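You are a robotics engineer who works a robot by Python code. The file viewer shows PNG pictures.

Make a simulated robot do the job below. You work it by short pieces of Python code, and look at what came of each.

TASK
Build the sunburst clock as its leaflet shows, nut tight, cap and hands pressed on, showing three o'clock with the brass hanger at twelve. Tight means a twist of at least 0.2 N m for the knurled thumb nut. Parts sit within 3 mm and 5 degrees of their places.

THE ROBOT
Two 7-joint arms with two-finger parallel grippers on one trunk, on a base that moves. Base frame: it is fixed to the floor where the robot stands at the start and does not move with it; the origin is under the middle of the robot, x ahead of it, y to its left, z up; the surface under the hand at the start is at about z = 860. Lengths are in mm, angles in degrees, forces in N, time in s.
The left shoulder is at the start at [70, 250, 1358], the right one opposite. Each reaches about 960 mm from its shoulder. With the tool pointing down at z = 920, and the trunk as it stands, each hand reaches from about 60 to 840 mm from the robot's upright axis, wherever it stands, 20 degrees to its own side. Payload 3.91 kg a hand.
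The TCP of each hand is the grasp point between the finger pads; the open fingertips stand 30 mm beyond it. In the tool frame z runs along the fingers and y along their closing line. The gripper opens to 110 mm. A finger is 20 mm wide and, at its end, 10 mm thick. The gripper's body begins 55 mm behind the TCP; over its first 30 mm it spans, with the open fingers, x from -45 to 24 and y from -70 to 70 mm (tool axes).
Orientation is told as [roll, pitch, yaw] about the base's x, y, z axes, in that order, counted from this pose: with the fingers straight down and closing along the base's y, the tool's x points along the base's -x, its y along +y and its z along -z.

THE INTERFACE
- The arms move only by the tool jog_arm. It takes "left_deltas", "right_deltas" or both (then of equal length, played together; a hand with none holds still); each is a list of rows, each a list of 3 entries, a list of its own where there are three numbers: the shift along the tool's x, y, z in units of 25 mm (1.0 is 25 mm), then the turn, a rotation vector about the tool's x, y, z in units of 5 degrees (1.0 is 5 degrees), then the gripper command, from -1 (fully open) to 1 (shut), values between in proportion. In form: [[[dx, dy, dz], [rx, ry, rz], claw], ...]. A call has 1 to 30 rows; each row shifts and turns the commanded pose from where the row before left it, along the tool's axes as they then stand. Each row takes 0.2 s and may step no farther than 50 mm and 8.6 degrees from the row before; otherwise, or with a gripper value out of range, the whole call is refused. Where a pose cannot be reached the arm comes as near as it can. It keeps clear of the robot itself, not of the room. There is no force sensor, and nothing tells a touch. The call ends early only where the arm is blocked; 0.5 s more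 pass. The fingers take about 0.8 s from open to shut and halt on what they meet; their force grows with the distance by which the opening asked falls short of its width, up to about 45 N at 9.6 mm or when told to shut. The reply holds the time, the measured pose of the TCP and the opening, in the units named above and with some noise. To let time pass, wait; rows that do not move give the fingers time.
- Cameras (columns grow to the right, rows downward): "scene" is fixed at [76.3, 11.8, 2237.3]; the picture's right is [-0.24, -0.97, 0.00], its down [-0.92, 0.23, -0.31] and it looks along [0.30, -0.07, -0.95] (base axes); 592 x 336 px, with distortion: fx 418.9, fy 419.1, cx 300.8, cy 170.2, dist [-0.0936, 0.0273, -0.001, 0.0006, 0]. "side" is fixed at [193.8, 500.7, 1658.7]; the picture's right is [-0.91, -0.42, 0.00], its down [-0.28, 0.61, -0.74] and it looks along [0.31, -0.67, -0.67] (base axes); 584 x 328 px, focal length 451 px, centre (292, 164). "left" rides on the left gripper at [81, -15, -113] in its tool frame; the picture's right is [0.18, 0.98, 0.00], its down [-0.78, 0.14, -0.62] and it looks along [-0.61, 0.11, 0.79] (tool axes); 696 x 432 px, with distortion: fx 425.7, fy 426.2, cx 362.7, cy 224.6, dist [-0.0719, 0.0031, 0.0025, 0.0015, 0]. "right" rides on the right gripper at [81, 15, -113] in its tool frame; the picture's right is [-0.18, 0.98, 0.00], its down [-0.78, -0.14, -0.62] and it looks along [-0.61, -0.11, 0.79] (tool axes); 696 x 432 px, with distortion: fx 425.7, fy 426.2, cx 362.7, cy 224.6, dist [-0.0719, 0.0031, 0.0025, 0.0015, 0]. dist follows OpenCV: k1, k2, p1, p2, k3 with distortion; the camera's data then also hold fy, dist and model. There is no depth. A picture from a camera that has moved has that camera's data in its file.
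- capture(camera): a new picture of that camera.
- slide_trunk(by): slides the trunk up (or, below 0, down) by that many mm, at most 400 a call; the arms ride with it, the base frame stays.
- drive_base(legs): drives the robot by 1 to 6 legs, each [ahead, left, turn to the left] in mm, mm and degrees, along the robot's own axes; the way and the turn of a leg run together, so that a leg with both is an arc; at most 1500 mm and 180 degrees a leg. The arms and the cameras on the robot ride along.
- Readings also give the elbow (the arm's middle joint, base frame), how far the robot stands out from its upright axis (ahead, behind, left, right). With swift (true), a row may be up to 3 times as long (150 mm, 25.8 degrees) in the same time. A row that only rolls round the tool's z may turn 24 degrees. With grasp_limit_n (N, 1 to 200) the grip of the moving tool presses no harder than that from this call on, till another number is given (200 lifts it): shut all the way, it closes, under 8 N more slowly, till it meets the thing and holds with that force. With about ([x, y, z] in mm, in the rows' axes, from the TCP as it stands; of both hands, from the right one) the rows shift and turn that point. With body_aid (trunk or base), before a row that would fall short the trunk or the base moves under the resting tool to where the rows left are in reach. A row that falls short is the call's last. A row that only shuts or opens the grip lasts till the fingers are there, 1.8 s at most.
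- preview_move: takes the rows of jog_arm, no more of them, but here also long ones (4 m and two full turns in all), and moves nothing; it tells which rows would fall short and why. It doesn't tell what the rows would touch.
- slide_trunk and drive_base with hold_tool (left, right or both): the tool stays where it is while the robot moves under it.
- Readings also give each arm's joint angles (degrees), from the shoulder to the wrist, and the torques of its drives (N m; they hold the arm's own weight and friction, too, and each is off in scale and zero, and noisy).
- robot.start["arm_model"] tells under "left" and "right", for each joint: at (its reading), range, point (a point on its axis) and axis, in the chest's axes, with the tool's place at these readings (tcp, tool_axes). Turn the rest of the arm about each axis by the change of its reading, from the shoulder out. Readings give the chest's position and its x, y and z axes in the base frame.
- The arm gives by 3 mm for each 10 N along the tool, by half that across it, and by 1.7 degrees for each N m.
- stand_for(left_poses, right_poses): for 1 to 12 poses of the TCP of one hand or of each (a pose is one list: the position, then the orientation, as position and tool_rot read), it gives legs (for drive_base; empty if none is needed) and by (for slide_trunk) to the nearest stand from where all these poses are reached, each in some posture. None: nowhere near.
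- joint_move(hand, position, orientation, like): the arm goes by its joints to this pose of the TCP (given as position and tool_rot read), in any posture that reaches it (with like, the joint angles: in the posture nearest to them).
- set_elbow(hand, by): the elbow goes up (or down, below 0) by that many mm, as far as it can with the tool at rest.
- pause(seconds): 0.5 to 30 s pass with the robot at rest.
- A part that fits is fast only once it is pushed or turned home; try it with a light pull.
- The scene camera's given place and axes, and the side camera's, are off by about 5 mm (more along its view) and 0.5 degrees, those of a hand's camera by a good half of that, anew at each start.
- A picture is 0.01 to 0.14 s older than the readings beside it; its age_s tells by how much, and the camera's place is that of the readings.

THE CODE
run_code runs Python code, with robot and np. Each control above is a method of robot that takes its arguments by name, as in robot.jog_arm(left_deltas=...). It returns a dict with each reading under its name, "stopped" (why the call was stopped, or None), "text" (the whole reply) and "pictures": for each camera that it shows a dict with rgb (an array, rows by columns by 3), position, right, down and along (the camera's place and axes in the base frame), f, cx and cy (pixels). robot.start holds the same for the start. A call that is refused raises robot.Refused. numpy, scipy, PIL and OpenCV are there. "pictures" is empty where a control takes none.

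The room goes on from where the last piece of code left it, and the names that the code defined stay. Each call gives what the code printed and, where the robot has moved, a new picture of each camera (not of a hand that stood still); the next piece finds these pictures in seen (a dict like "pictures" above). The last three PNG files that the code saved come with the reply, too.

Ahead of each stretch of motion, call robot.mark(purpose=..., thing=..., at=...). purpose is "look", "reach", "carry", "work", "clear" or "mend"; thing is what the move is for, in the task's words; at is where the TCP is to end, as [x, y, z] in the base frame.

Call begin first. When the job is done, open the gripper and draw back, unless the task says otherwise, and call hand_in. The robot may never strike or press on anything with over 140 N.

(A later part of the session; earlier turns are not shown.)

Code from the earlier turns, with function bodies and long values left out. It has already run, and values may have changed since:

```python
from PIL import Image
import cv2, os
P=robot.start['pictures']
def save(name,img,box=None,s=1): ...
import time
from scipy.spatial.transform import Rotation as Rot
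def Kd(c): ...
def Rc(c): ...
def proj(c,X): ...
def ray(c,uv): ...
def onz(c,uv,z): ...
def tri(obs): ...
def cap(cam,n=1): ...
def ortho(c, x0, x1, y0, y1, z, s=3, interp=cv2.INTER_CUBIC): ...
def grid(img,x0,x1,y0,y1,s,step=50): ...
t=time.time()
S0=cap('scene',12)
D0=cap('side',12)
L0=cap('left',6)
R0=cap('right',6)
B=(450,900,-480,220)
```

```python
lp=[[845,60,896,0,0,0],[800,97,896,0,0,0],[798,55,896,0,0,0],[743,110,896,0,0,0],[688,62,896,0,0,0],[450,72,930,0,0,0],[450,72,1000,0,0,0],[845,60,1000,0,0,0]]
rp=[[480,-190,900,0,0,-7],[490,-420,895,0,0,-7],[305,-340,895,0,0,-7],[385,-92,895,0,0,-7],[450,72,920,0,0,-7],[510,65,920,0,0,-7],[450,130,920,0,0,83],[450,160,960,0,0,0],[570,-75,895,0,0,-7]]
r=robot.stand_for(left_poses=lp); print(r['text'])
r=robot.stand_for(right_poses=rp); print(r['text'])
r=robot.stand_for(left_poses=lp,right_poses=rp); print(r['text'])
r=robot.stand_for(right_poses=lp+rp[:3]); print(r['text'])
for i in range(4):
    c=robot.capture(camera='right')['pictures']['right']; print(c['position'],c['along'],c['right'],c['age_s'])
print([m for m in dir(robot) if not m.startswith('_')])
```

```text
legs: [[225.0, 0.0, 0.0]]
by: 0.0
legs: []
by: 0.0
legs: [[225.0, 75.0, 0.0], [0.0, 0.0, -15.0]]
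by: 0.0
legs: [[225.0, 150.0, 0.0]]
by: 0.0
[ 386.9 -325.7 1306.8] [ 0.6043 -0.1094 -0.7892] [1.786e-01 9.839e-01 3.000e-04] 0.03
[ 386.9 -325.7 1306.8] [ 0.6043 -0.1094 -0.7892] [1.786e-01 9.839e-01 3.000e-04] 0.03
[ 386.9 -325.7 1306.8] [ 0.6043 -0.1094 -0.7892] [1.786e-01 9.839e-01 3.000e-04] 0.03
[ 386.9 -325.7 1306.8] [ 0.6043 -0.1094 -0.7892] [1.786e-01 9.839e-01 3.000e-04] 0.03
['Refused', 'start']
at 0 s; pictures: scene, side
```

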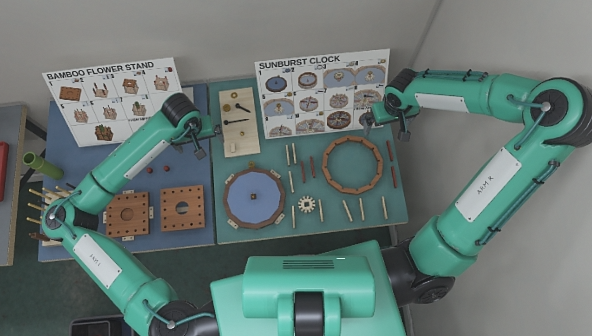

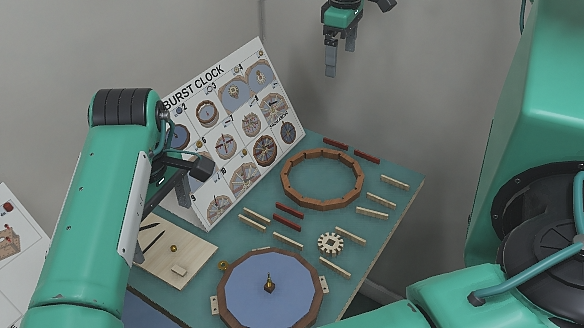

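```python
def gam(img,g=0.6): return (255*(img/255.)**g).astype(np.uint8)
save('a.png',gam(S0['rgb']),None,2.6)
save('b.png',gam(D0['rgb']),None,2.6)
```

```text
at 0 s; pictures: a.png, b.png
```

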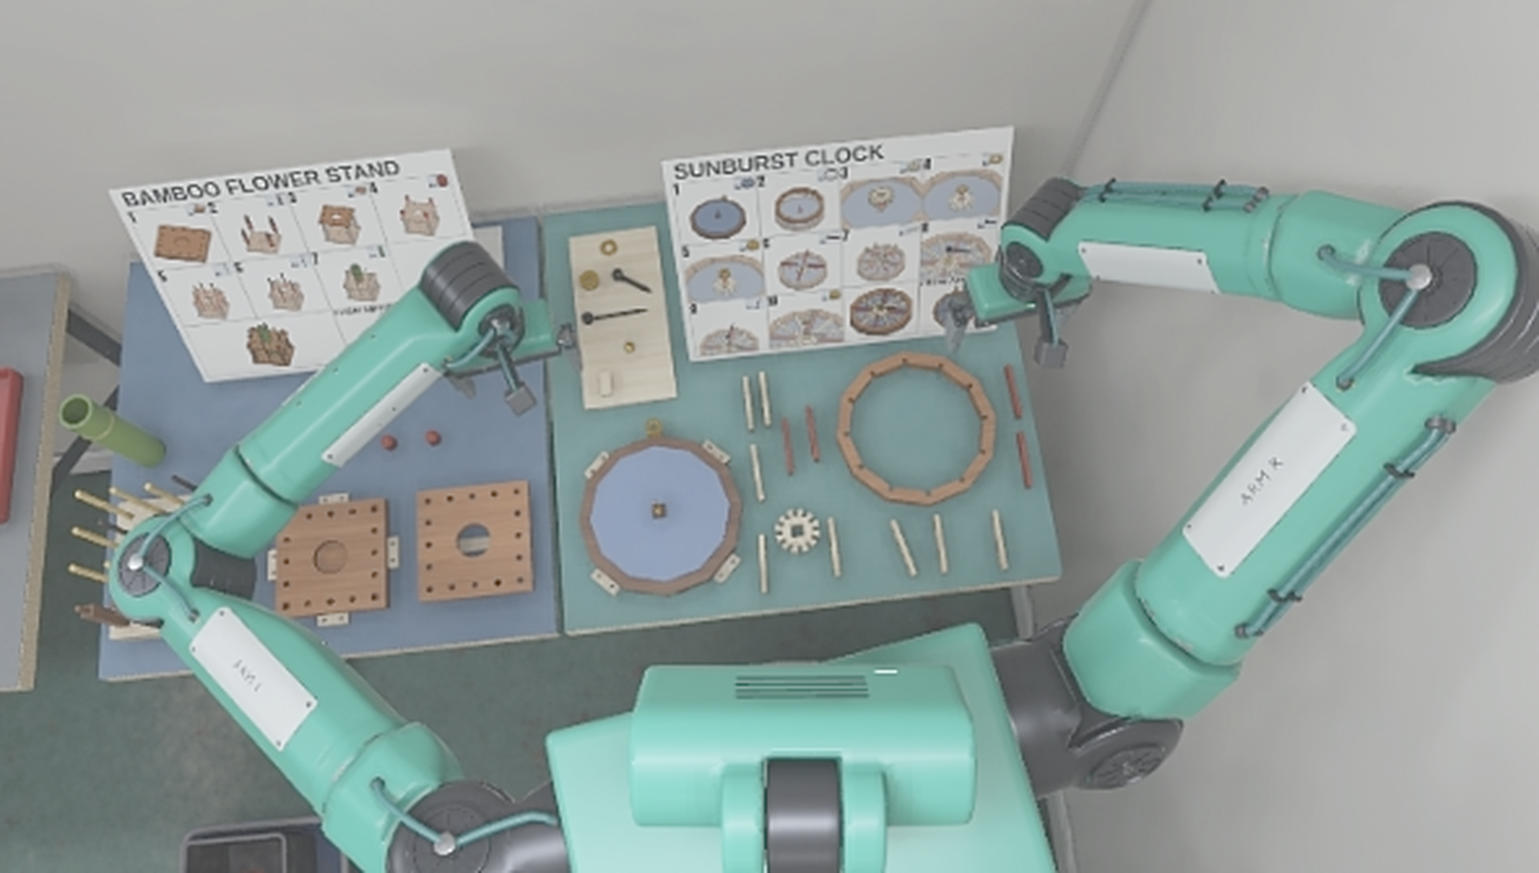

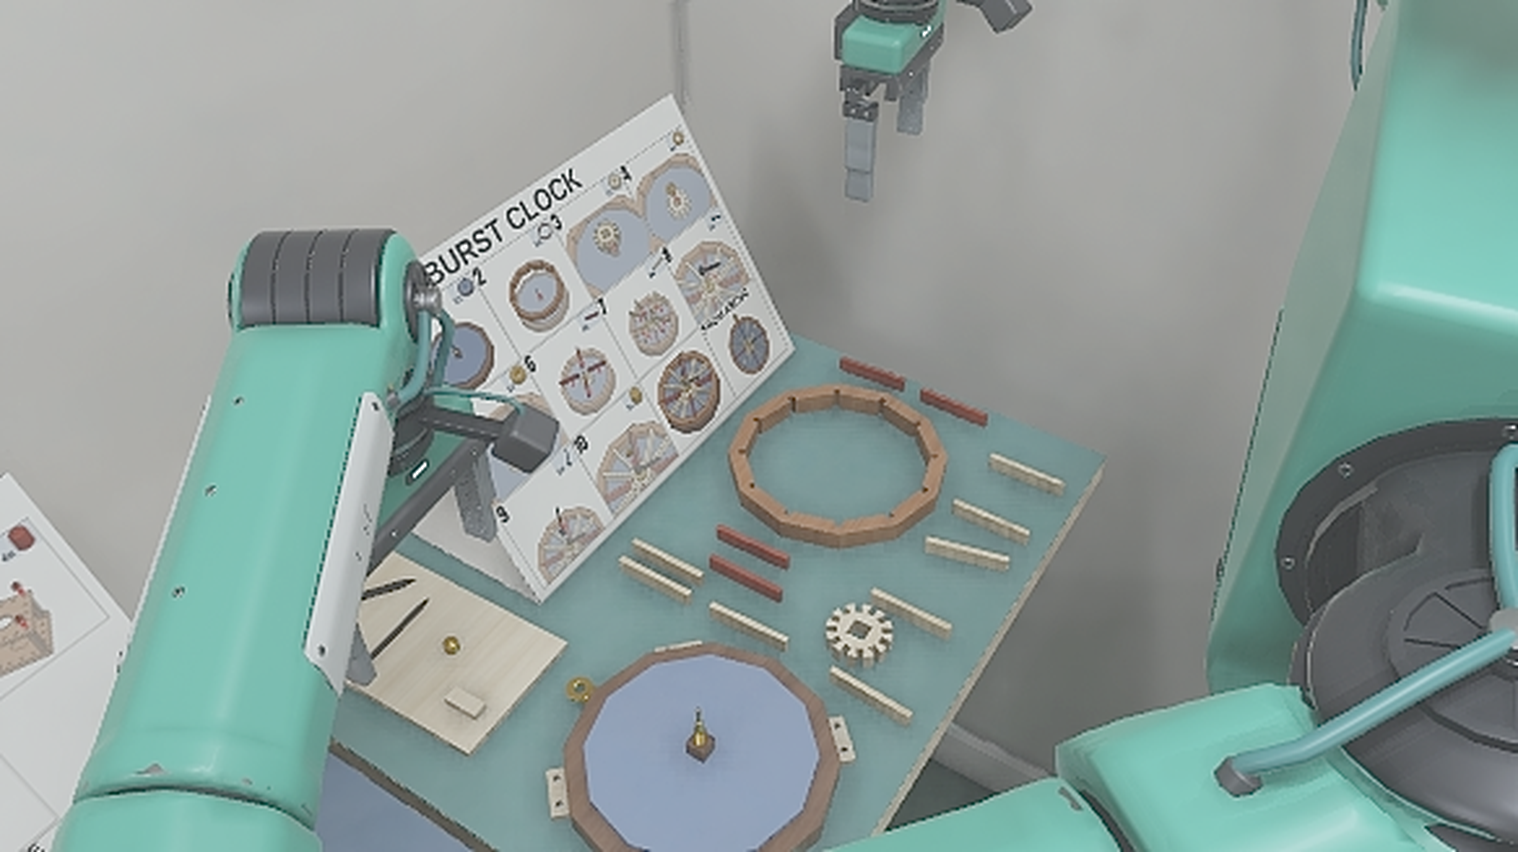

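```python
np.set_printoptions(suppress=True,precision=2,linewidth=160)
def p(u,v,s=2.6): return np.array([(u+.5)/s-.5,(v+.5)/s-.5])
print('leaflet TR',tri([(S0,p(1014,127)),(D0,p(671,94))]))
print('leaflet BL',tri([(S0,p(690,361)),(D0,p(540,603))]))
print('table corner',tri([(S0,p(1061,576)),(D0,p(1105,457))]))
print('tray corner',tri([(S0,p(677,397)),(D0,p(567,643))]))
print('leaflet TL',onz(S0,p(661,160),1100),onz(S0,p(661,160),1060))
print('skirt',onz(S0,[p(1030,595),p(1036,630),p(1060,805),p(1078,868)],80), onz(D0,[p(955,725),p(1050,775)],80))
print('wall corner', [onz(S0,[p(1145,5),p(1068,170)],z) for z in (900,1200,1500)], [onz(D0,[p(680,3),p(683,100)],z) for z in (900,1000,1200)])
print('chest corner',tri([(S0,p(548,735)),(D0,p(1365,290))]))
print('chest bottom',[onz(D0,p(1210,675),z) for z in (1000,1100,1200,1300)])
print('bin',onz(S0,[p(185,835),p(340,820)],0),onz(S0,[p(185,835),p(340,820)],300))
print('bamboo',onz(S0,p(150,452),860),[onz(S0,p(77,412),z) for z in (1000,1050,1100)])
print('bamboo leaflet',onz(S0,[p(450,150),p(110,190)],1090),onz(S0,[p(205,380)],860))
AM=robot.start['arm_model']
def fk(h,q,chest=(np.array([4.4,0.3,1356.8]),np.array([[1,0,-.0036],[0,1,.0002],[.0036,-.0002,1]]).T)):
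    m=AM[h]; R=np.eye(3); t=np.zeros(3); pts=[]; axs=[]
    for i in range(7):
        a=np.array(m['axis'][i]); a/=np.linalg.norm(a); pp=np.array(m['point'][i])
        pts.append(R@pp+t); axs.append(R@a)
        Ri=Rot.from_rotvec(a*np.radians(q[i]-m['at'][i])).as_matrix()
        t=R@(pp-Ri@pp)+t; R=R@Ri
    tcp=R@np.array(m['tcp'])+t; T=R@np.array(m['tool_axes']).T
    c,C=chest
    return c+C@tcp, C@T, np.array(pts)@C.T+c, np.array(axs)@C.T
for h in ('left','right'):
    o=fk(h,robot.start[h+'_joint angles']); print(o[0],o[2][3],robot.start[h+'_position'])
```

```text
leaflet TR (array([ 734.55, -436.69, 1131.94]), [array([0.92, 1.94]), array([-2.35, -1.16])])
leaflet BL (array([640.62,  -1.16, 878.57]), [array([0.63, 1.35]), array([-2.16, -0.92])])
table corner (array([ 243.57, -396.3 ,  869.55]), [array([0.23, 1.2 ]), array([-1.48, -0.7 ])])
tray corner (array([594.49,  26.94, 881.31]), [array([0.48, 1.08]), array([-1.74, -0.75])])
leaflet TL [[ 817.76  -19.55 1100.  ]] [[ 843.84  -20.65 1060.  ]]
skirt [[ 325.09 -559.8    80.  ]
 [ 255.04 -550.3    80.  ]
 [ -76.84 -494.83   80.  ]
 [-195.45 -493.44   80.  ]] [[ 361.45 -582.28   80.  ]
 [ 203.74 -558.6    80.  ]]
wall corner [array([[1045.22, -795.58,  900.  ],
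       [ 795.52, -583.18,  900.  ]]), array([[ 827.86, -614.46, 1200.  ],
       [ 634.17, -449.7 , 1200.  ]]), array([[ 610.5 , -433.34, 1500.  ],
       [ 472.83, -316.23, 1500.  ]])] [array([[ 1099.11, -1133.77,   900.  ],
       [  936.47,  -835.8 ,   900.  ]]), array([[ 979.78, -918.34, 1000.  ],
       [ 838.58, -659.64, 1000.  ]]), array([[ 741.14, -487.48, 1200.  ],
       [ 642.81, -307.33, 1200.  ]])]
chest corner (array([ 152.05,  163.15, 1454.35]), [array([0.01, 0.34]), array([-0.8, -0.3])])
chest bottom [array([[ 118.94,  -62.44, 1000.  ]]), array([[ 130.3 ,   23.05, 1100.  ]]), array([[ 141.67,  108.55, 1200.  ]]), array([[ 153.03,  194.04, 1300.  ]])]
bin [[ 264.79 1200.11    0.  ]
 [ 225.32  883.11    0.  ]] [[ 239.51 1040.77  300.  ]
 [ 205.34  766.28  300.  ]]
bamboo [[703.85 748.79 860.  ]] [array([[ 716.39,  764.97, 1000.  ]]), array([[ 690.52,  734.54, 1050.  ]]), array([[ 664.66,  704.1 , 1100.  ]])]
bamboo leaflet [[ 903.81  230.47 1090.  ]
 [ 960.21  659.54 1090.  ]] [[791.2  663.95 860.  ]]
[ 561.83  176.27 1142.81] [ 377.9   493.07 1276.46] [566.6, 175.6, 1140.3]
[ 462.39 -339.27 1196.59] [ 234.29 -467.88 1649.57] [466.5, -339.9, 1194.6]
at 0 s; pictures: none, as the robot has not moved
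```

```python
R0T=np.diag([-1.,1.,-1.])
def RT(rot): return Rot.from_euler('xyz',rot,degrees=True).as_matrix()@R0T
def eul(T): return Rot.from_matrix(T@R0T).as_euler('xyz',degrees=True)
def chest_at(x,y,th,dz=0):
    C=Rot.from_euler('z',th,degrees=True).as_matrix()
    return np.array([x,y,0])+C@np.array([6,0,1356.8+dz]),C
def ikstep(h,q,pos,T,ch,it=30):
    q=np.array(q,float); rg=np.array(AM[h]['range'])
    for k in range(it):
        p_,T_,pts,axs=fk(h,q,ch)
        e=np.r_[(pos-p_)/300,Rot.from_matrix(T@T_.T).as_rotvec()]
        if np.linalg.norm(e)<1e-4: break
        J=np.vstack([np.cross(axs,p_-pts).T/300,axs.T])
        w=np.clip(np.minimum(q-rg[:,0],rg[:,1]-q)/25,0.05,1)
        W=np.diag(w)
        dq=W@J.T@np.linalg.solve(J@W@J.T+1e-4*np.eye(6),e)
        q=np.clip(q+np.degrees(dq),rg[:,0],rg[:,1])
    return q,np.linalg.norm(e),pts[3]
def simpath(h,q,ch,ws):
    p_,T_,_,_=fk(h,q,ch); y0=eul(T_)[2]
    for w in ws:
        for s in np.linspace(0,1,15)[1:]:
            q,e,el=ikstep(h,q,p_+(np.array(w[:3])-p_)*s,RT([0,0,y0+(w[3]-y0)*s]),ch)
        p_=np.array(w[:3],float); y0=w[3]
        print(w,np.round(q),round(e,3),np.round(el))
ch=chest_at(70,120,-20)
simpath('right',robot.start['right_joint angles'],ch,[[450,-200,1000,8],[455,-190,900,8],[425,165,930,8],[385,-92,895,-7],[450,72,920,-7],[490,-420,895,-7],[450,130,920,83],[305,-340,895,-7],[450,14,920,-97],[352,-40,895,-7]])
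simpath('left',robot.start['left_joint angles'],ch,[[845,60,1000,-7],[845,60,895,-7],[450,72,950,-7],[800,97,895,0],[450,72,950,120],[450,72,950,-60],[743,110,895,90]])
```

```text
[450, -200, 1000, 8] [-66. 147.  38. 118.  85. -44.  56.] 0.242 [ 280. -443. 1483.]
[455, -190, 900, 8] [-66. 147.  33. 113.  74. -36.  66.] 0.658 [ 279. -444. 1482.]
[425, 165, 930, 8] [-66. 147.  58. 128.  63. -58. 119.] 1.609 [ 281. -439. 1489.]
[385, -92, 895, -7] [-66. 147.  37. 126.  55. -45. 110.] 0.871 [ 280. -443. 1483.]
[450, 72, 920, -7] [-66. 147.  53. 123.  65. -52. 118.] 1.323 [ 281. -440. 1488.]
[490, -420, 895, -7] [-66. 147.  16.  89. 120. -25.  19.] 0.455 [ 276. -448. 1479.]
[450, 130, 920, 83] [-66. 147.  56. 124.  64. -55.  36.] 1.514 [ 281. -440. 1488.]
[305, -340, 895, -7] [-66. 147.   4. 120.  43. -20.  96.] 0.24 [ 273. -450. 1477.]
[450, 14, 920, -97] [-66. 147.  57. 123.  69. -64. 172.] 1.152 [ 281. -439. 1489.]
[352, -40, 895, -7] [-66. 147.  40. 133.  49. -51. 123.] 1.03 [ 280. -442. 1484.]
[845, 60, 1000, -7] [  70.   23.  -76.   56. -108.   84. -135.] 0.0 [ 603.  337. 1233.]
[845, 60, 895, -7] [  64.   17.  -78.   43. -110.   75. -141.] 0.0 [ 585.  302. 1190.]
[450, 72, 950, -7] [  51.   33.  -86.  122. -127.   92.  -80.] 0.0 [ 544.  430. 1141.]
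[800, 97, 895, 0] [  60.   27.  -78.   62. -112.   76. -125.] 0.0 [ 579.  378. 1182.]
[450, 72, 950, 120] [  35.   31.  -69.  122. -135.  103.   38.] 0.0 [ 484.  435. 1072.]
[450, 72, 950, -60] [  65.   33. -102.  122. -121.   81. -125.] 0.0 [ 586.  410. 1209.]
[743, 110, 895, 90] [  55.   33.  -75.   77. -117.   79.  -27.] 0.0 [ 562.  423. 1166.]
at 0 s; pictures: none, as the robot has not moved
```

```python
def wall_clear(P): # signed distance to the right wall
    P=np.atleast_2d(P); return ((P[:,1]+580)+0.123*(P[:,0]-305))/np.hypot(1,.123)
rng=np.random.default_rng(0)
def allik(h,pos,T,ch,n=150):
    rg=np.array(AM[h]['range']); out=[]
    for i in range(n):
        q,e,el=ikstep(h,rng.uniform(rg[:,0],rg[:,1]),np.array(pos,float),T,ch,80)
        if e<1e-3: out.append((q,el))
    return out
ch=chest_at(130,240,-20)
q0=np.array(robot.start['right_joint angles'])
print(fk('right',q0,ch)[0],fk('left',robot.start['left_joint angles'],ch)[0])
sol=allik('right',[400,-250,1080],RT([0,0,-7]),ch,200)
res=[]
for q,el in sol:
    Ps=[fk('right',q0+(q-q0)*s,ch) for s in np.linspace(0,1,21)]
    tc=np.array([a[0] for a in Ps]); els=np.array([a[2][3] for a in Ps]); wr=np.array([a[2][5] for a in Ps])
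    d=tc-tc[0]; u=(tc[-1]-tc[0]); L=np.linalg.norm(u); u/=L
    dev=np.linalg.norm(d-np.outer(np.clip(d@u,0,L),u),axis=1).max()
    res.append((dev,tc[:,2].min(),wall_clear(els).min(),wall_clear(wr).min(),wall_clear(tc).min(),q,el))
res.sort(key=lambda a:a[0])
for a in res[::max(1,len(res)//30)]: print(np.round(a[:5]),np.round(a[5]),np.round(a[6]))
```

```text
[ 450.4  -238.01 1198.31] [ 720.34  212.35 1144.79]
[   1. 1080.  174.  339.  339.] [-42. 124.  14. 127.  92. -49.  40.] [ 154. -386. 1511.]
[   8. 1080.  250.  339.  339.] [-39. 143.  -1. 127. 104. -28.  36.] [ 233. -319. 1593.]
[   8. 1080.  269.  339.  339.] [-39. 147.  -3. 127. 108. -24.  33.] [ 250. -302. 1605.]
[   8. 1080.  269.  339.  339.] [-39. 147.  -3. 127. 108. -24.  33.] [ 250. -302. 1605.]
[  20. 1080.  143.  339.  339.] [-53. 111.  31. 127.  86. -64.  40.] [ 111. -412. 1436.]
[  43. 1080.  136.  339.  339.] [-66. 106.  47. 127.  83. -70.  39.] [  95. -417. 1397.]
[  94. 1080.  269.  339.  317.] [ -39.  147.   -3.  127.  -72.   24. -147.] [ 250. -302. 1605.]
[  94. 1080.  269.  339.  317.] [ -39.  147.   -3.  127.  -72.   24. -147.] [ 250. -302. 1605.]
[  96. 1080.  246.  339.  322.] [ -39.  142.   -0.  127.  -77.   29. -144.] [ 229. -323. 1591.]
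[ 104. 1080.  139.  260.  265.] [  13.   53.  -11.  127.   63. -114.   26.] [  72. -343. 1126.]
[ 104. 1080.  139.  260.  265.] [  13.   54.  -11.  127.   63. -114.   26.] [  71. -345. 1129.]
[ 114. 1080.  139.  252.  258.] [  21.   66.  -26.  127.   71. -101.   32.] [  61. -386. 1206.]
[ 129. 1080.  139.  247.  298.] [  26.   70.  -33.  127. -108.   97. -147.] [  61. -396. 1232.]
[ 130. 1080.  138.  240.  246.] [ 34.  73. -42. 127.  74. -93.  34.] [  63. -403. 1256.]
[ 138. 1080.  147.  339.  339.] [ -51.  113.   27.  127.  -93.   61. -140.] [ 117. -409. 1449.]
[ 143. 1080.  144.  339.  339.] [ -52.  112.   30.  127.  -94.   63. -140.] [ 113. -411. 1440.]
[ 143. 1080.  139.  260.  324.] [  13.   53.  -10.  127. -118.  115. -155.] [  72. -341. 1122.]
[ 171. 1080.  136.  339.  339.] [ -65.  106.   46.  127.  -97.   70. -141.] [  95. -417. 1399.]
[ 173. 1080.  136.  339.  339.] [ -66.  106.   47.  127.  -97.   70. -141.] [  94. -417. 1397.]
[ 173. 1080.  136.  339.  339.] [ -66.  106.   47.  127.  -97.   70. -141.] [  94. -417. 1397.]
[ 181. 1076.  133.  197.  210.] [  85.   77. -100.  127.   80.  -79.   38.] [  78. -418. 1345.]
[ 192. 1060.  133.  180.  201.] [ 125.   70. -147.  127.   86.  -64.   40.] [ 109. -413. 1431.]
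[ 192. 1060.  133.  180.  201.] [ 125.   70. -147.  127.   86.  -64.   40.] [ 109. -413. 1431.]
[ 192. 1061.  133.  180.  201.] [ 125.   70. -147.  127.   85.  -65.   40.] [ 108. -413. 1430.]
[ 207. 1077.  133.  181.  166.] [ 118.   73. -138.  127.  -96.   69. -141.] [  98. -416. 1407.]
[ 212. 1076.  133.  180.  159.] [ 125.   70. -147.  127.  -95.   65. -140.] [ 108. -413. 1430.]
[ 212. 1076.  133.  180.  158.] [ 125.   70. -147.  127.  -95.   64. -140.] [ 108. -413. 1431.]
[ 212. 1076.  133.  180.  158.] [ 125.   70. -147.  127.  -95.   64. -140.] [ 108. -413. 1431.]
[ 799. 1039.  138.  160.   31.] [ 121.  -22.  141.  127.  -94.  -44. -103.] [ 469.   -2. 1536.]
[ 816. 1034.  138.  170.  140.] [125. -16. 147. 127.  82.  36.  78.] [ 451.  -37. 1569.]
[ 816. 1034.  138.  170.  140.] [125. -16. 147. 127.  82.  36.  78.] [ 451.  -37. 1569.]
[ 816. 1034.  138.  170.  140.] [125. -16. 147. 127.  82.  36.  78.] [ 451.  -37. 1569.]
[ 816. 1034.  138.  170.  140.] [125. -16. 147. 127.  82.  36.  78.] [ 451.  -37. 1569.]
[ 830. 1023.  138.  170.   67.] [ 125.  -16.  147.  127.  -98.  -36. -102.] [ 451.  -37. 1569.]
at 0 s; pictures: none, as the robot has not moved
```

```python
robot.mark(purpose='reach',thing='clock ring',at=[389,-265,1195])
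r=robot.drive_base(legs=[[56,260,-25]])
print(r['text'])
LAST=r
```

```text
time: 2.5
left_position: [698.2, 161.8, 1141.4]
left_tool_rot: [0.0, 0.1, -25.3]
left_opening: 110.0
left_joint angles: [74.3, 40.0, -73.3, 105.6, -100.1, 99.3, -117.0]
left_joint torques: [21.6, 1.13, 12.49, -1.71, 0.11, 0.02, 0.31]
left_elbow: [660.2, 529.4, 1276.4]
right_position: [387.8, -262.7, 1194.7]
right_tool_rot: [0.1, 0.1, -25.3]
right_opening: 109.8
right_joint angles: [-26.1, 146.6, 5.7, 122.9, 128.0, -42.7, 32.9]
right_joint torques: [14.47, 5.51, 3.35, -4.43, 0.02, -0.1, 0.08]
right_elbow: [122.2, -279.9, 1652.6]
trunk travel left (down, up): [-793.0, 147.0]
robot x, y, heading: [114.0, 245.6, -25.2]
stands out: [619.0, 290.0, 570.0, 550.0]
chest position: [114.7, 241.4, 1356.4]
chest axes: [[0.9041, -0.4274, -0.0037], [0.4274, 0.9041, 0.0001], [0.0033, -0.0017, 1.0]]
at 3 s; pictures: scene, right, left, side
```

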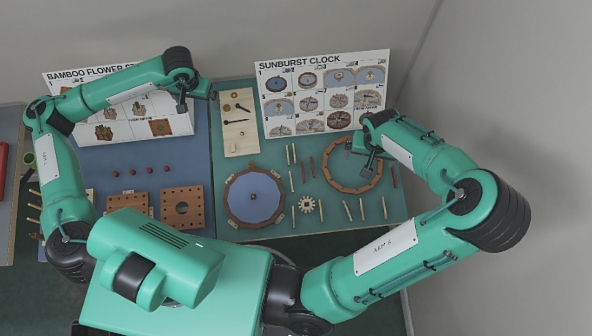

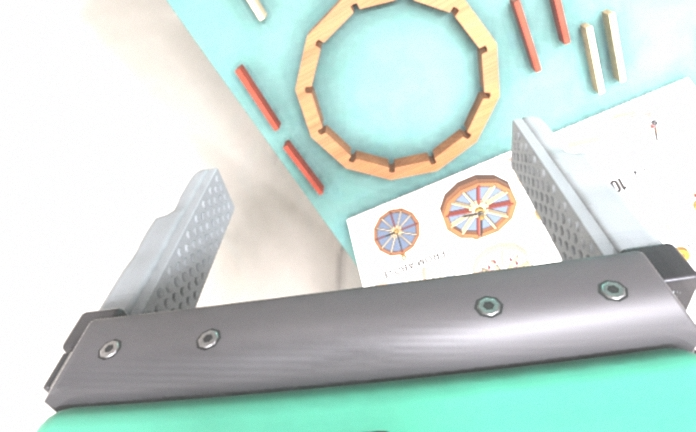

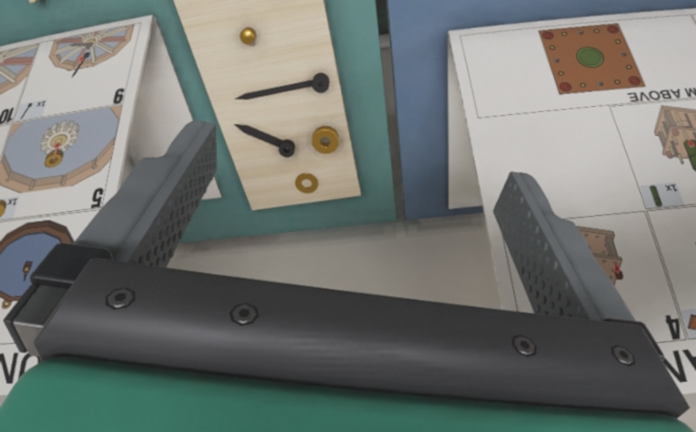

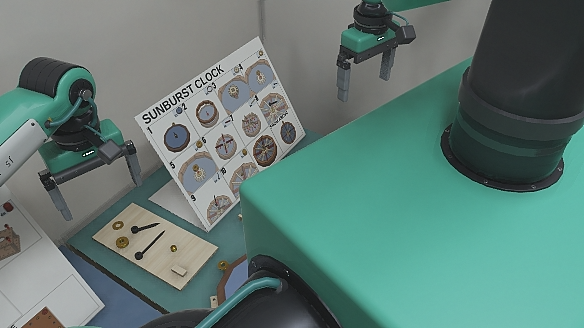

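```python
def cap(cam,n=1):
    ims=[]
    for i in range(n):
        c=robot.capture(camera=cam)['pictures'][cam]; ims.append(c['rgb'].astype(np.float32))
    c=dict(c); c['rgbf']=np.mean(ims,0); c['rgb']=np.clip(c['rgbf']+.5,0,255).astype(np.uint8); c['name']=cam
    if cam in('left','right'):
        c['tcp']=np.array(LAST[cam+'_position'],float); c['rot']=np.array(LAST[cam+'_tool_rot'],float); c['open']=LAST[cam+'_opening']; c['q']=LAST[cam+'_joint angles']
    return c
for c,h in ((L0,'left'),(R0,'right')):
    c['name']=h; c['tcp']=np.array(robot.start[h+'_position']); c['rot']=np.array(robot.start[h+'_tool_rot']); c['open']=110
S1=cap('scene',8); D1=cap('side',8); L1=cap('left',5); R1=cap('right',5)
def rel(c):
    T=RT(c['rot']); return T.T@(c['position']-c['tcp']), (Rc(c)@T)
for c in (L0,L1,R0,R1):
    a,b=rel(c); print(a,np.round(b.ravel()*100,2))
save('a.png',gam(D1['rgb'],.8),(130,30,315,240),7)
save('b.png',gam(L1['rgb'][::-1,::-1],.8),(300,130,696,432),3.8)
save('c.png',gam(D1['rgb'],.8),(80,190,240,300),8)
```

```text
[  79.9  -14.6 -113. ] [ 17.77  98.41   0.   -77.53  14.   -61.59 -60.61  10.94  78.78]
[  80.66  -15.8  -112.86] [ 17.69  98.42  -0.08 -77.61  13.9  -61.52 -60.53  10.95  78.84]
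[  79.77   14.14 -112.09] [-18.03  98.36  -0.23 -77.52 -14.35 -61.53 -60.55 -10.91  78.83]
[  80.46   13.91 -112.64] [-17.79  98.4    0.11 -77.63 -13.97 -61.47 -60.48 -11.02  78.87]
at 3 s; pictures: a.png, b.png, c.png
```

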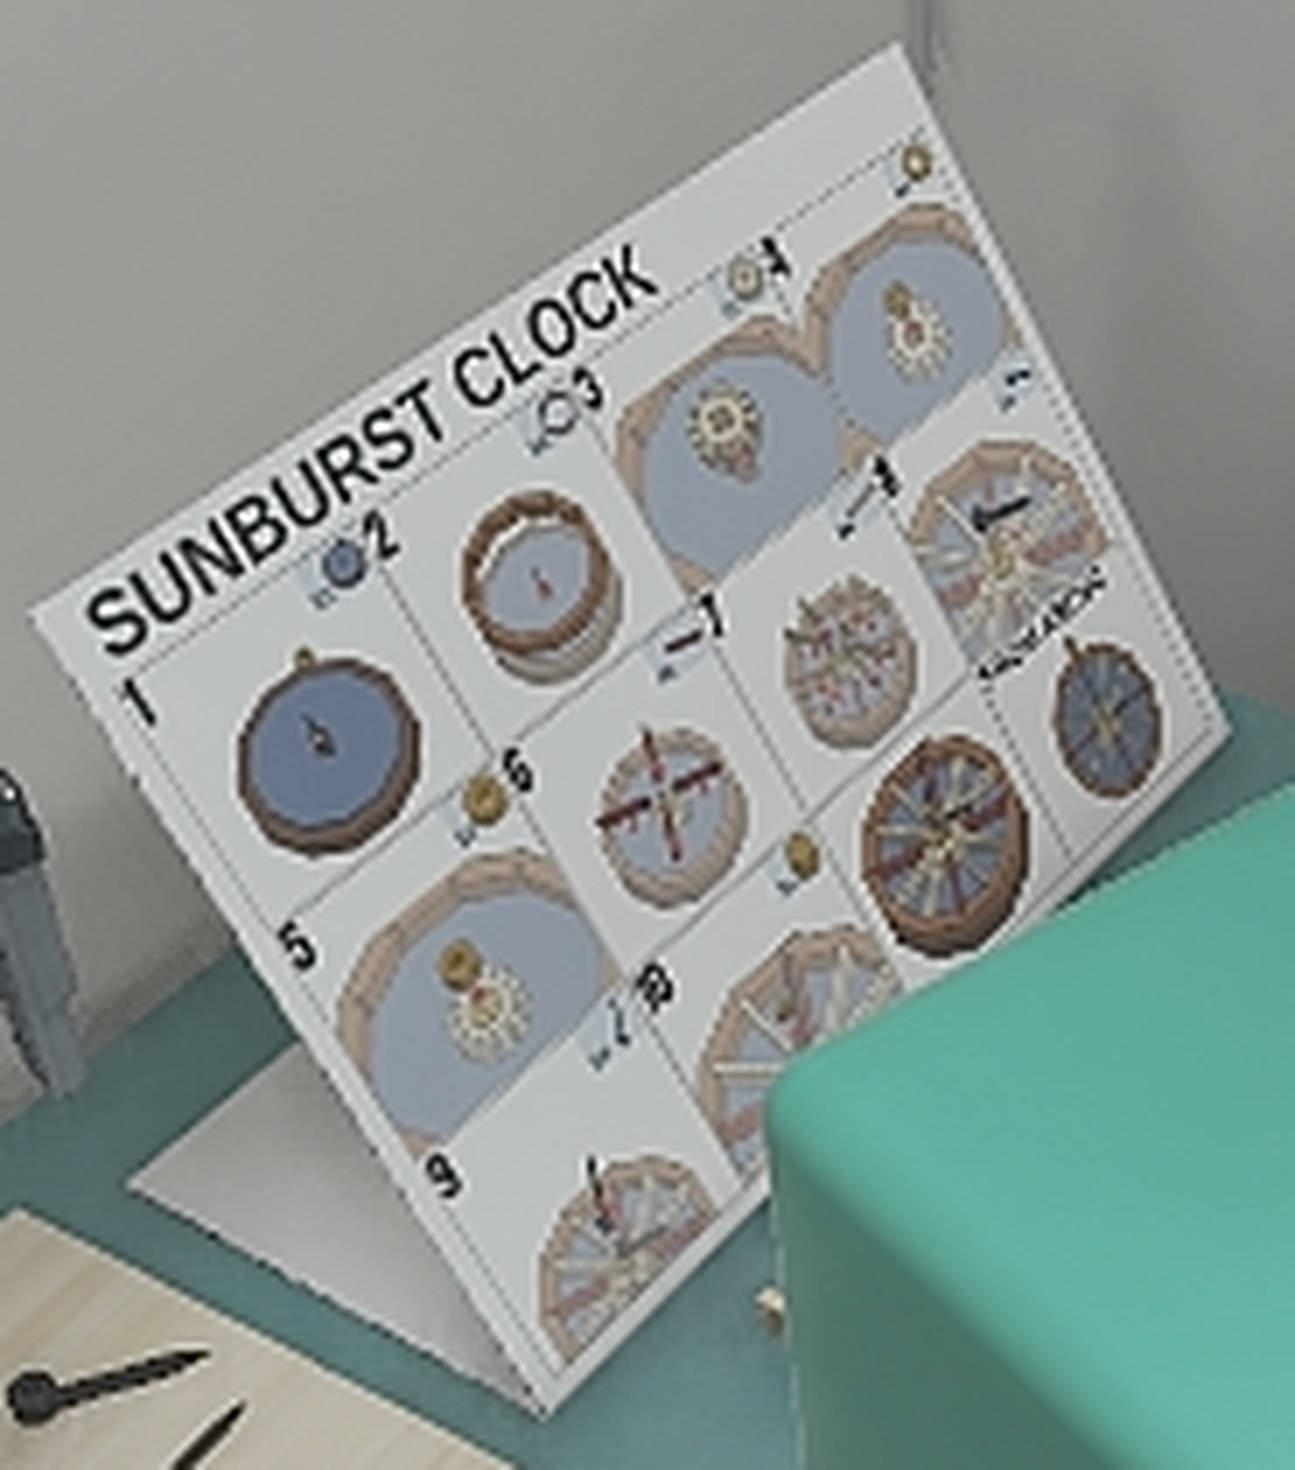

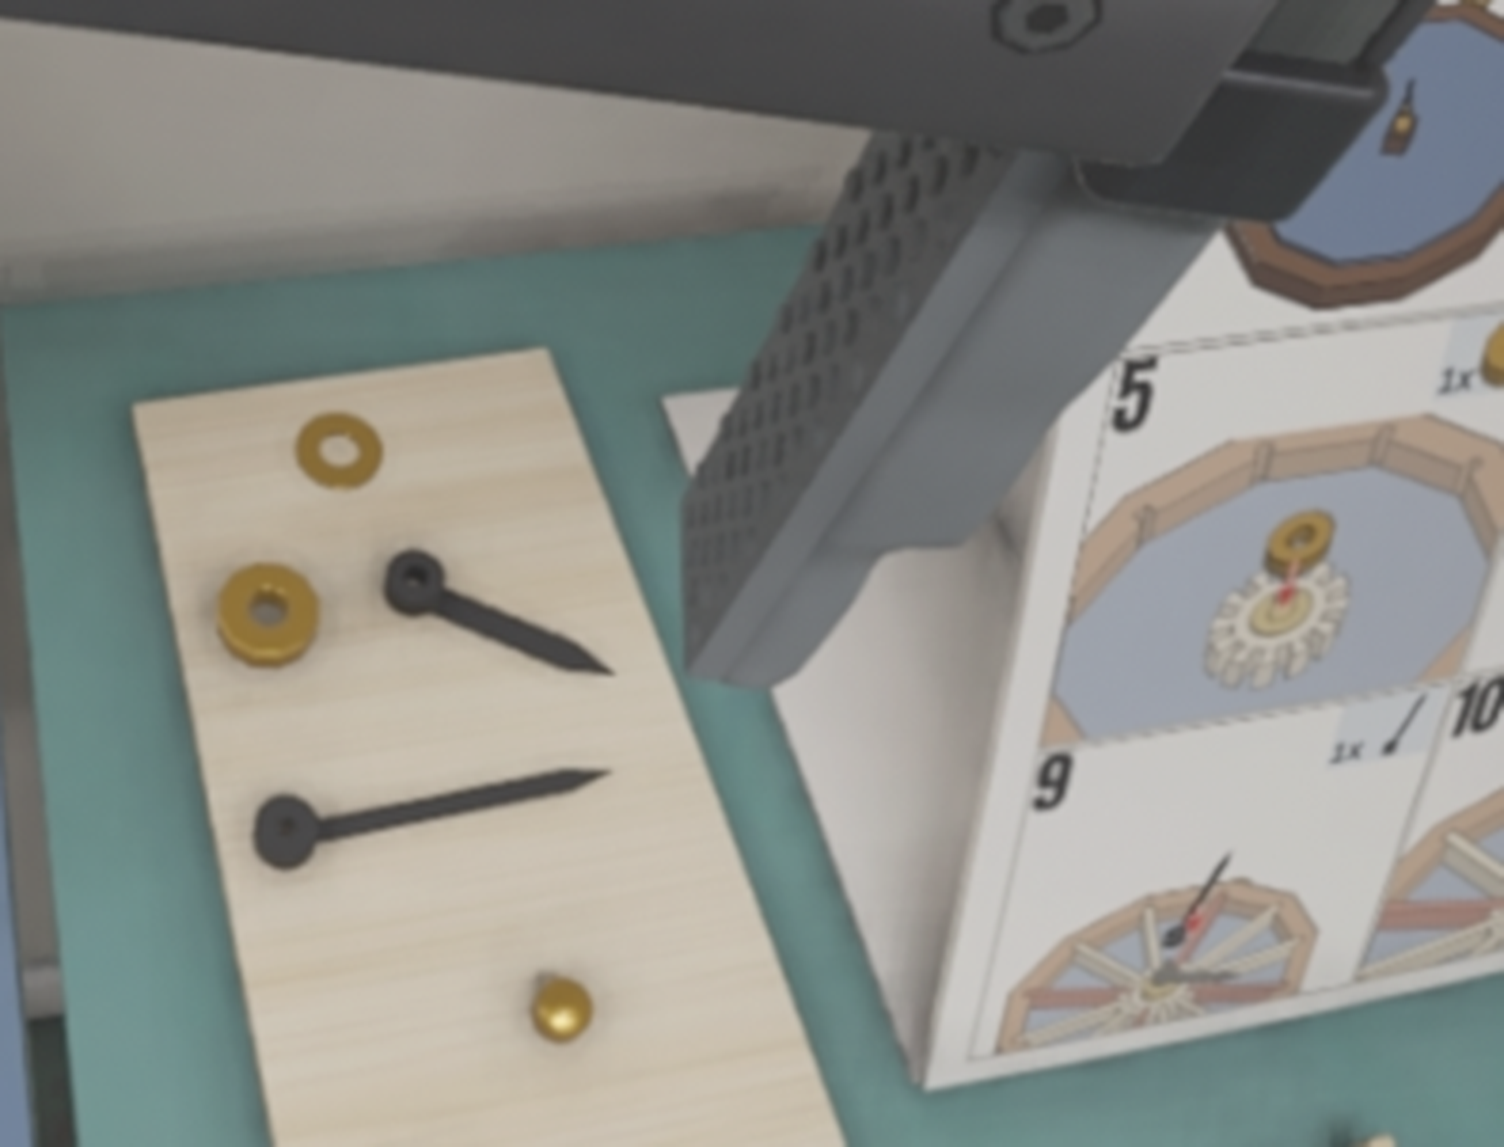

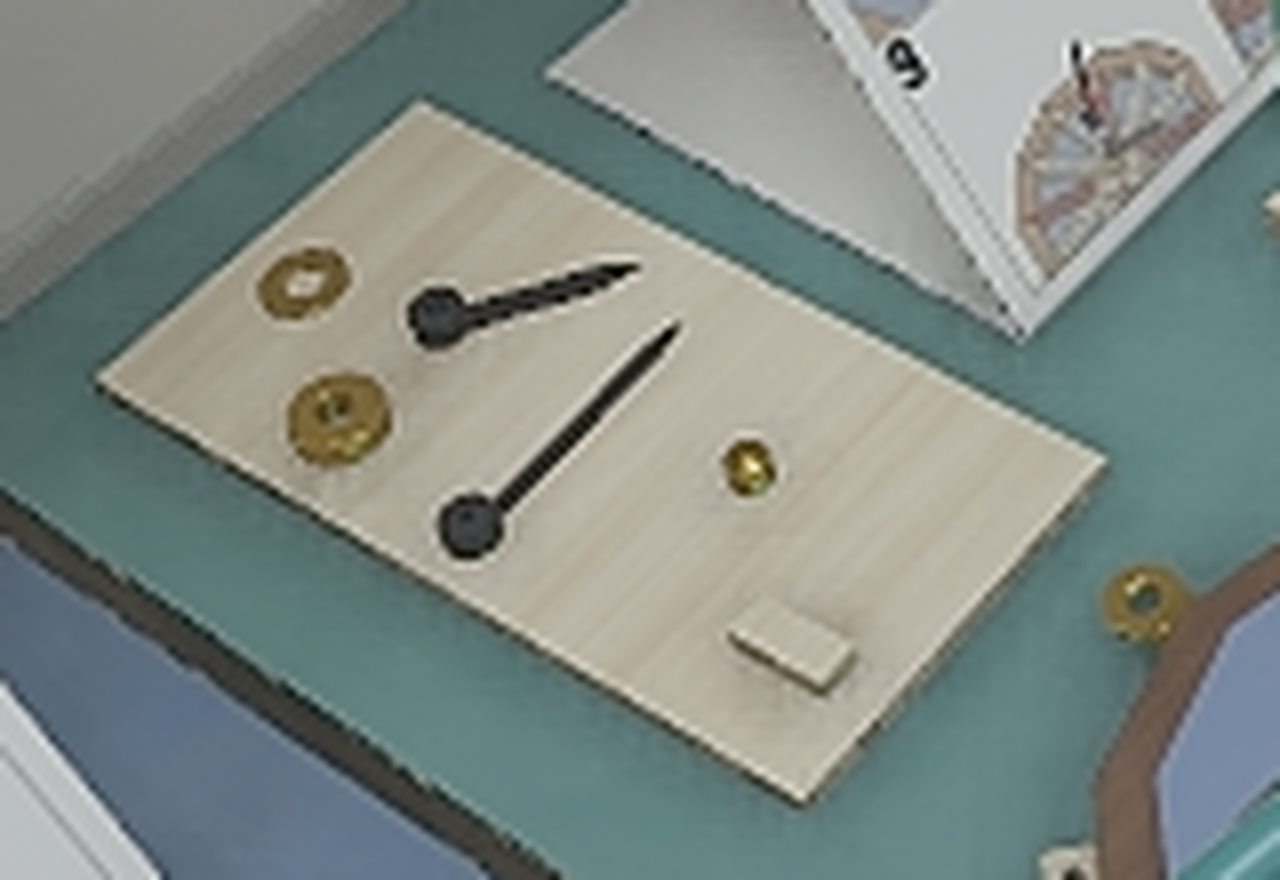

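```python
CH=chest_at(112,242,-25.25)
q0=np.array(LAST['right_joint angles'])
print(fk('right',q0,CH)[0],LAST['right_position'])
tgt=[430,-215,1030]
for like in ([26,55,-25,120,70,-98,32],[35,60,-35,120,70,-98,32],[20,45,-10,120,60,-105,32]):
    q,e,el=ikstep('right',like,np.array(tgt,float),RT([0,0,-22]),CH,100)
    Ps=[fk('right',q0+(q-q0)*s,CH) for s in np.linspace(0,1,11)]
    print(np.round(q),e,np.round(el))
    print(np.round([np.r_[a[0],a[2][3],wall_clear(a[2][3]),eul(a[1])] for a in Ps]))
simpath('right',q,CH,[[516,-195,900,-22],[486,160,930,-22],[385,-92,895,-7],[450,72,920,-7],[490,-420,895,-7],[450,130,920,83],[305,-340,895,-7],[450,14,920,-97],[352,-40,895,-7]])
```

```text
[ 387.26 -263.66 1197.92] [387.8, -262.7, 1194.7]
[  31.   47.  -39.  117.   58. -106.   45.] 5.486378741454653e-07 [  94. -340. 1126.]
[[ 387. -264. 1198.  125. -282. 1650.  274.    0.   -0.  -25.]
 [ 353. -308. 1204.   61. -313. 1624.  235.    0.   -1.  -29.]
 [ 320. -340. 1195.    4. -338. 1583.  203.    1.   -1.  -32.]
 [ 293. -360. 1175.  -41. -358. 1530.  178.    1.   -0.  -35.]
 [ 277. -368. 1146.  -71. -372. 1468.  160.    2.    1.  -36.]
 [ 273. -364. 1113.  -84. -381. 1400.  150.    3.    2.  -36.]
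 [ 283. -351. 1080.  -80. -385. 1332.  147.    4.    3.  -35.]
 [ 307. -328. 1052.  -58. -383. 1266.  151.    4.    4.  -33.]
 [ 341. -297. 1032.  -19. -375. 1208.  164.    3.    4.  -30.]
 [ 384. -259. 1024.   32. -361. 1160.  184.    2.    2.  -26.]
 [ 430. -215. 1030.   94. -340. 1126.  212.   -0.   -0.  -22.]]
[  35.   50.  -44.  117.   61. -103.   47.] 6.409971086360025e-07 [  94. -354. 1146.]
[[ 387. -264. 1198.  125. -282. 1650.  274.    0.   -0.  -25.]
 [ 353. -309. 1205.   60. -311. 1626.  237.    0.   -1.  -30.]
 [ 319. -342. 1197.    3. -335. 1587.  206.    1.   -1.  -34.]
 [ 291. -362. 1177.  -43. -355. 1536.  181.    2.   -0.  -36.]
 [ 274. -369. 1148.  -73. -369. 1475.  163.    3.    1.  -38.]
 [ 270. -365. 1114.  -86. -379. 1409.  151.    4.    2.  -38.]
 [ 281. -351. 1081.  -81. -385. 1343.  147.    4.    4.  -37.]
 [ 305. -328. 1053.  -59. -385. 1279.  149.    4.    4.  -34.]
 [ 340. -296. 1033.  -20. -381. 1223.  158.    4.    4.  -31.]
 [ 383. -259. 1025.   32. -370. 1178.  175.    3.    3.  -27.]
 [ 430. -215. 1030.   94. -354. 1146.  199.   -0.   -0.  -22.]]
[  26.   42.  -31.  117.   53. -112.   41.] 2.413167562359753e-06 [  96. -313. 1092.]
[[ 387. -264. 1198.  125. -282. 1650.  274.    0.   -0.  -25.]
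 [ 354. -306. 1202.   61. -316. 1621.  232.    0.   -1.  -28.]
 [ 323. -337. 1193.    4. -343. 1576.  198.    1.   -0.  -30.]
 [ 297. -357. 1172.  -40. -363. 1520.  173.    1.    0.  -32.]
 [ 281. -366. 1144.  -70. -377. 1454.  156.    2.    1.  -33.]
 [ 277. -364. 1110.  -83. -384. 1383.  148.    2.    2.  -33.]
 [ 287. -351. 1078.  -78. -383. 1310.  148.    3.    3.  -32.]
 [ 310. -329. 1050.  -55. -376. 1241.  158.    3.    3.  -30.]
 [ 343. -299. 1031.  -17. -362. 1180.  177.    2.    3.  -28.]
 [ 385. -260. 1023.   35. -341. 1129.  204.    2.    2.  -25.]
 [ 430. -215. 1030.   96. -313. 1092.  239.   -0.    0.  -22.]]
[516, -195, 900, -22] [  25.   27.  -35.   95.   36. -101.   31.] 0.0 [ 152. -241. 1037.]
[486, 160, 930, -22] [  22.    0.  -61.  103.   21. -113.   64.] 0.0 [224. -68. 992.]
[385, -92, 895, -7] [  11.   35.  -43.  119.   34. -101.   33.] 0.0 [  52. -245. 1031.]
[450, 72, 920, -7] [  21.   13.  -58.  112.   26. -111.   47.] 0.0 [ 174. -146.  994.]
[490, -420, 895, -7] [ 33.  39. -31.  73.  47. -90.  -7.] 0.0 [ 135. -315. 1101.]
[450, 130, 920, 83] [  32.   12.  -74.  110.   36. -106.  -27.] 0.0 [ 239. -163. 1027.]
[305, -340, 895, -7] [  1.  61. -24. 108.  55. -80.   9.] 0.0 [ -58. -337. 1158.]
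[450, 14, 920, -97] [  11.   11.  -41.  114.   17. -115.  119.] 0.0 [ 129. -111.  973.]
[352, -40, 895, -7] [  13.   36.  -53.  125.   32. -100.   44.] 0.0 [  52. -251. 1035.]
at 3 s; pictures: none, as the robot has not moved
```

```python
robot.mark(purpose='reach',thing='clock ring',at=[430,-215,1030])
r=robot.joint_move(hand='right',position=[430,-215,1030],orientation=[0,0,-22],like=[35,50,-44,117,61,-103,47])
print(r['text']); LAST=r
R2=cap('right',5)
print(rel(R2))
save('a.png',R2['rgb'][::-1,::-1],None,2.2)
```

```text
Traceback (most recent call last):
  File "code13", line 3, in <module>
    r=robot.joint_move(hand='right',position=[430,-215,1030],orientation=[0,0,-22],like=[35,50,-44,117,61,-103,47])
Refused: it found no way there; nothing moved
at 3 s; pictures: scene, side
```

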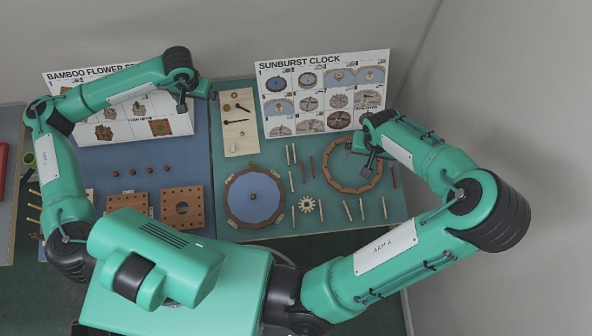

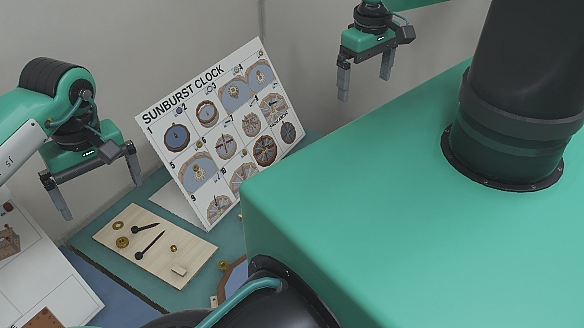

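```python
def rows_from(p0,T0,poses):
    rows=[]
    for p1,T1,op in poses:
        d=T0.T@(np.array(p1)-p0)/25; rv=np.degrees(Rot.from_matrix(T0.T@T1).as_rotvec())/5
        rows.append([[float(x) for x in d],[float(x) for x in rv],float(np.clip(1-2*op/110,-1,1))])
        p0,T0=np.array(p1,float),T1
    return rows
p0=np.array(LAST['right_position']);T0=RT(LAST['right_tool_rot'])
for ws in ([[430,-215,1030]],[[430,-215,1030],[516,-195,900],[516,-195,960],[486,160,960]]):
    r=robot.preview_move(right_deltas=rows_from(p0,T0,[(w,RT([0,0,-22]),110) for w in ws])); print(r['text'],'\n')
r=robot.stand_for(right_poses=[[430,-215,1030,0,0,-22],[516,-195,900,0,0,-22],[486,160,930,0,0,-22],[490,-420,895,0,0,-7],[305,-340,895,0,0,-7],[352,-40,895,0,0,-7],[450,14,920,0,0,-97]]); print(r['text'])
r=robot.stand_for(left_poses=lp); print(r['text'])
```

```text
every row is in reach 

right hand would fall short: row 2, 3, 4 (row 2: joint 1, 2 at its end (1 is at the shoulder); short by 116.0 mm and 0.0 degrees; another posture of the arm reaches the last pose; with body_aid the robot looks for a place from which the rows are in reach) 

legs: []
by: -100.0
legs: [[150.0, 0.0, 0.0]]
by: 0.0
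at 3 s; pictures: scene, side
```

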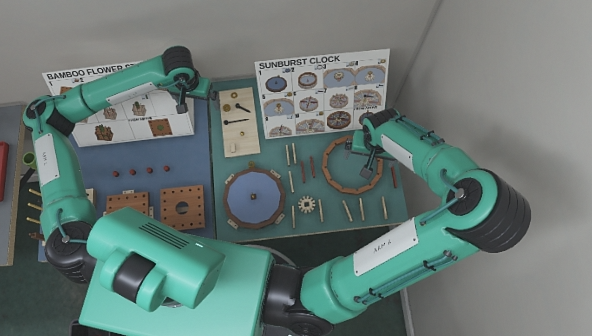

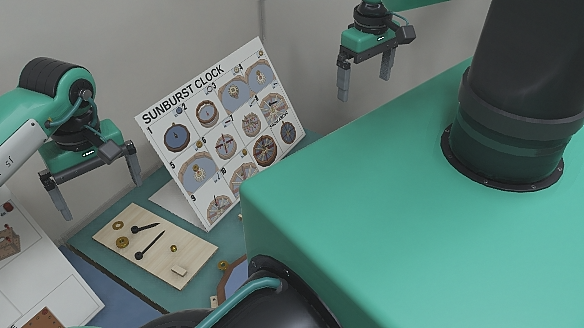

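```python
p0=np.array(LAST['left_position']);T0=RT(LAST['left_tool_rot'])
r=robot.preview_move(left_deltas=rows_from(p0,T0,[(w[:3],RT([0,0,w[3]]),110) for w in [[845,60,1000,-7],[845,60,893,-7],[845,60,1000,-7],[450,72,1000,-7],[450,72,920,-7],[450,72,1000,-7],[800,97,1000,-7],[800,97,893,-7]]])); print(r['text'],'\n')
for w in lp: print(w,robot.stand_for(left_poses=[w])['text'].replace('\n',' '))
for w in [[430,-215,1030,0,0,-22],[516,-195,900,0,0,-22],[486,160,930,0,0,-22],[490,-420,895,0,0,-7],[305,-340,895,0,0,-7],[352,-40,895,0,0,-7],[450,14,920,0,0,-97],[450,130,920,0,0,83],[450,72,920,0,0,-7],[385,-92,895,0,0,-7]]:
    print(w,robot.stand_for(right_poses=[w])['text'].replace('\n',' '))
```

```text
every row is in reach 

[845, 60, 896, 0, 0, 0] legs: [[150.0, 0.0, 0.0]] by: 0.0
[800, 97, 896, 0, 0, 0] legs: [[75.0, 0.0, 0.0]] by: 0.0
[798, 55, 896, 0, 0, 0] legs: [[75.0, 0.0, 0.0]] by: -100.0
[743, 110, 896, 0, 0, 0] legs: [] by: -100.0
[688, 62, 896, 0, 0, 0] legs: [] by: 0.0
[450, 72, 930, 0, 0, 0] legs: [] by: 0.0
[450, 72, 1000, 0, 0, 0] legs: [] by: 0.0
[845, 60, 1000, 0, 0, 0] legs: [[75.0, 0.0, 0.0]] by: -100.0
[430, -215, 1030, 0, 0, -22] legs: [] by: 0.0
[516, -195, 900, 0, 0, -22] legs: [] by: 0.0
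[486, 160, 930, 0, 0, -22] legs: [] by: 0.0
[490, -420, 895, 0, 0, -7] legs: [] by: -100.0
[305, -340, 895, 0, 0, -7] legs: [] by: 0.0
[352, -40, 895, 0, 0, -7] legs: [] by: 0.0
[450, 14, 920, 0, 0, -97] legs: [] by: 0.0
[450, 130, 920, 0, 0, 83] legs: [] by: 0.0
[450, 72, 920, 0, 0, -7] legs: [] by: 0.0
[385, -92, 895, 0, 0, -7] legs: [] by: 0.0
at 3 s; pictures: scene, side
```

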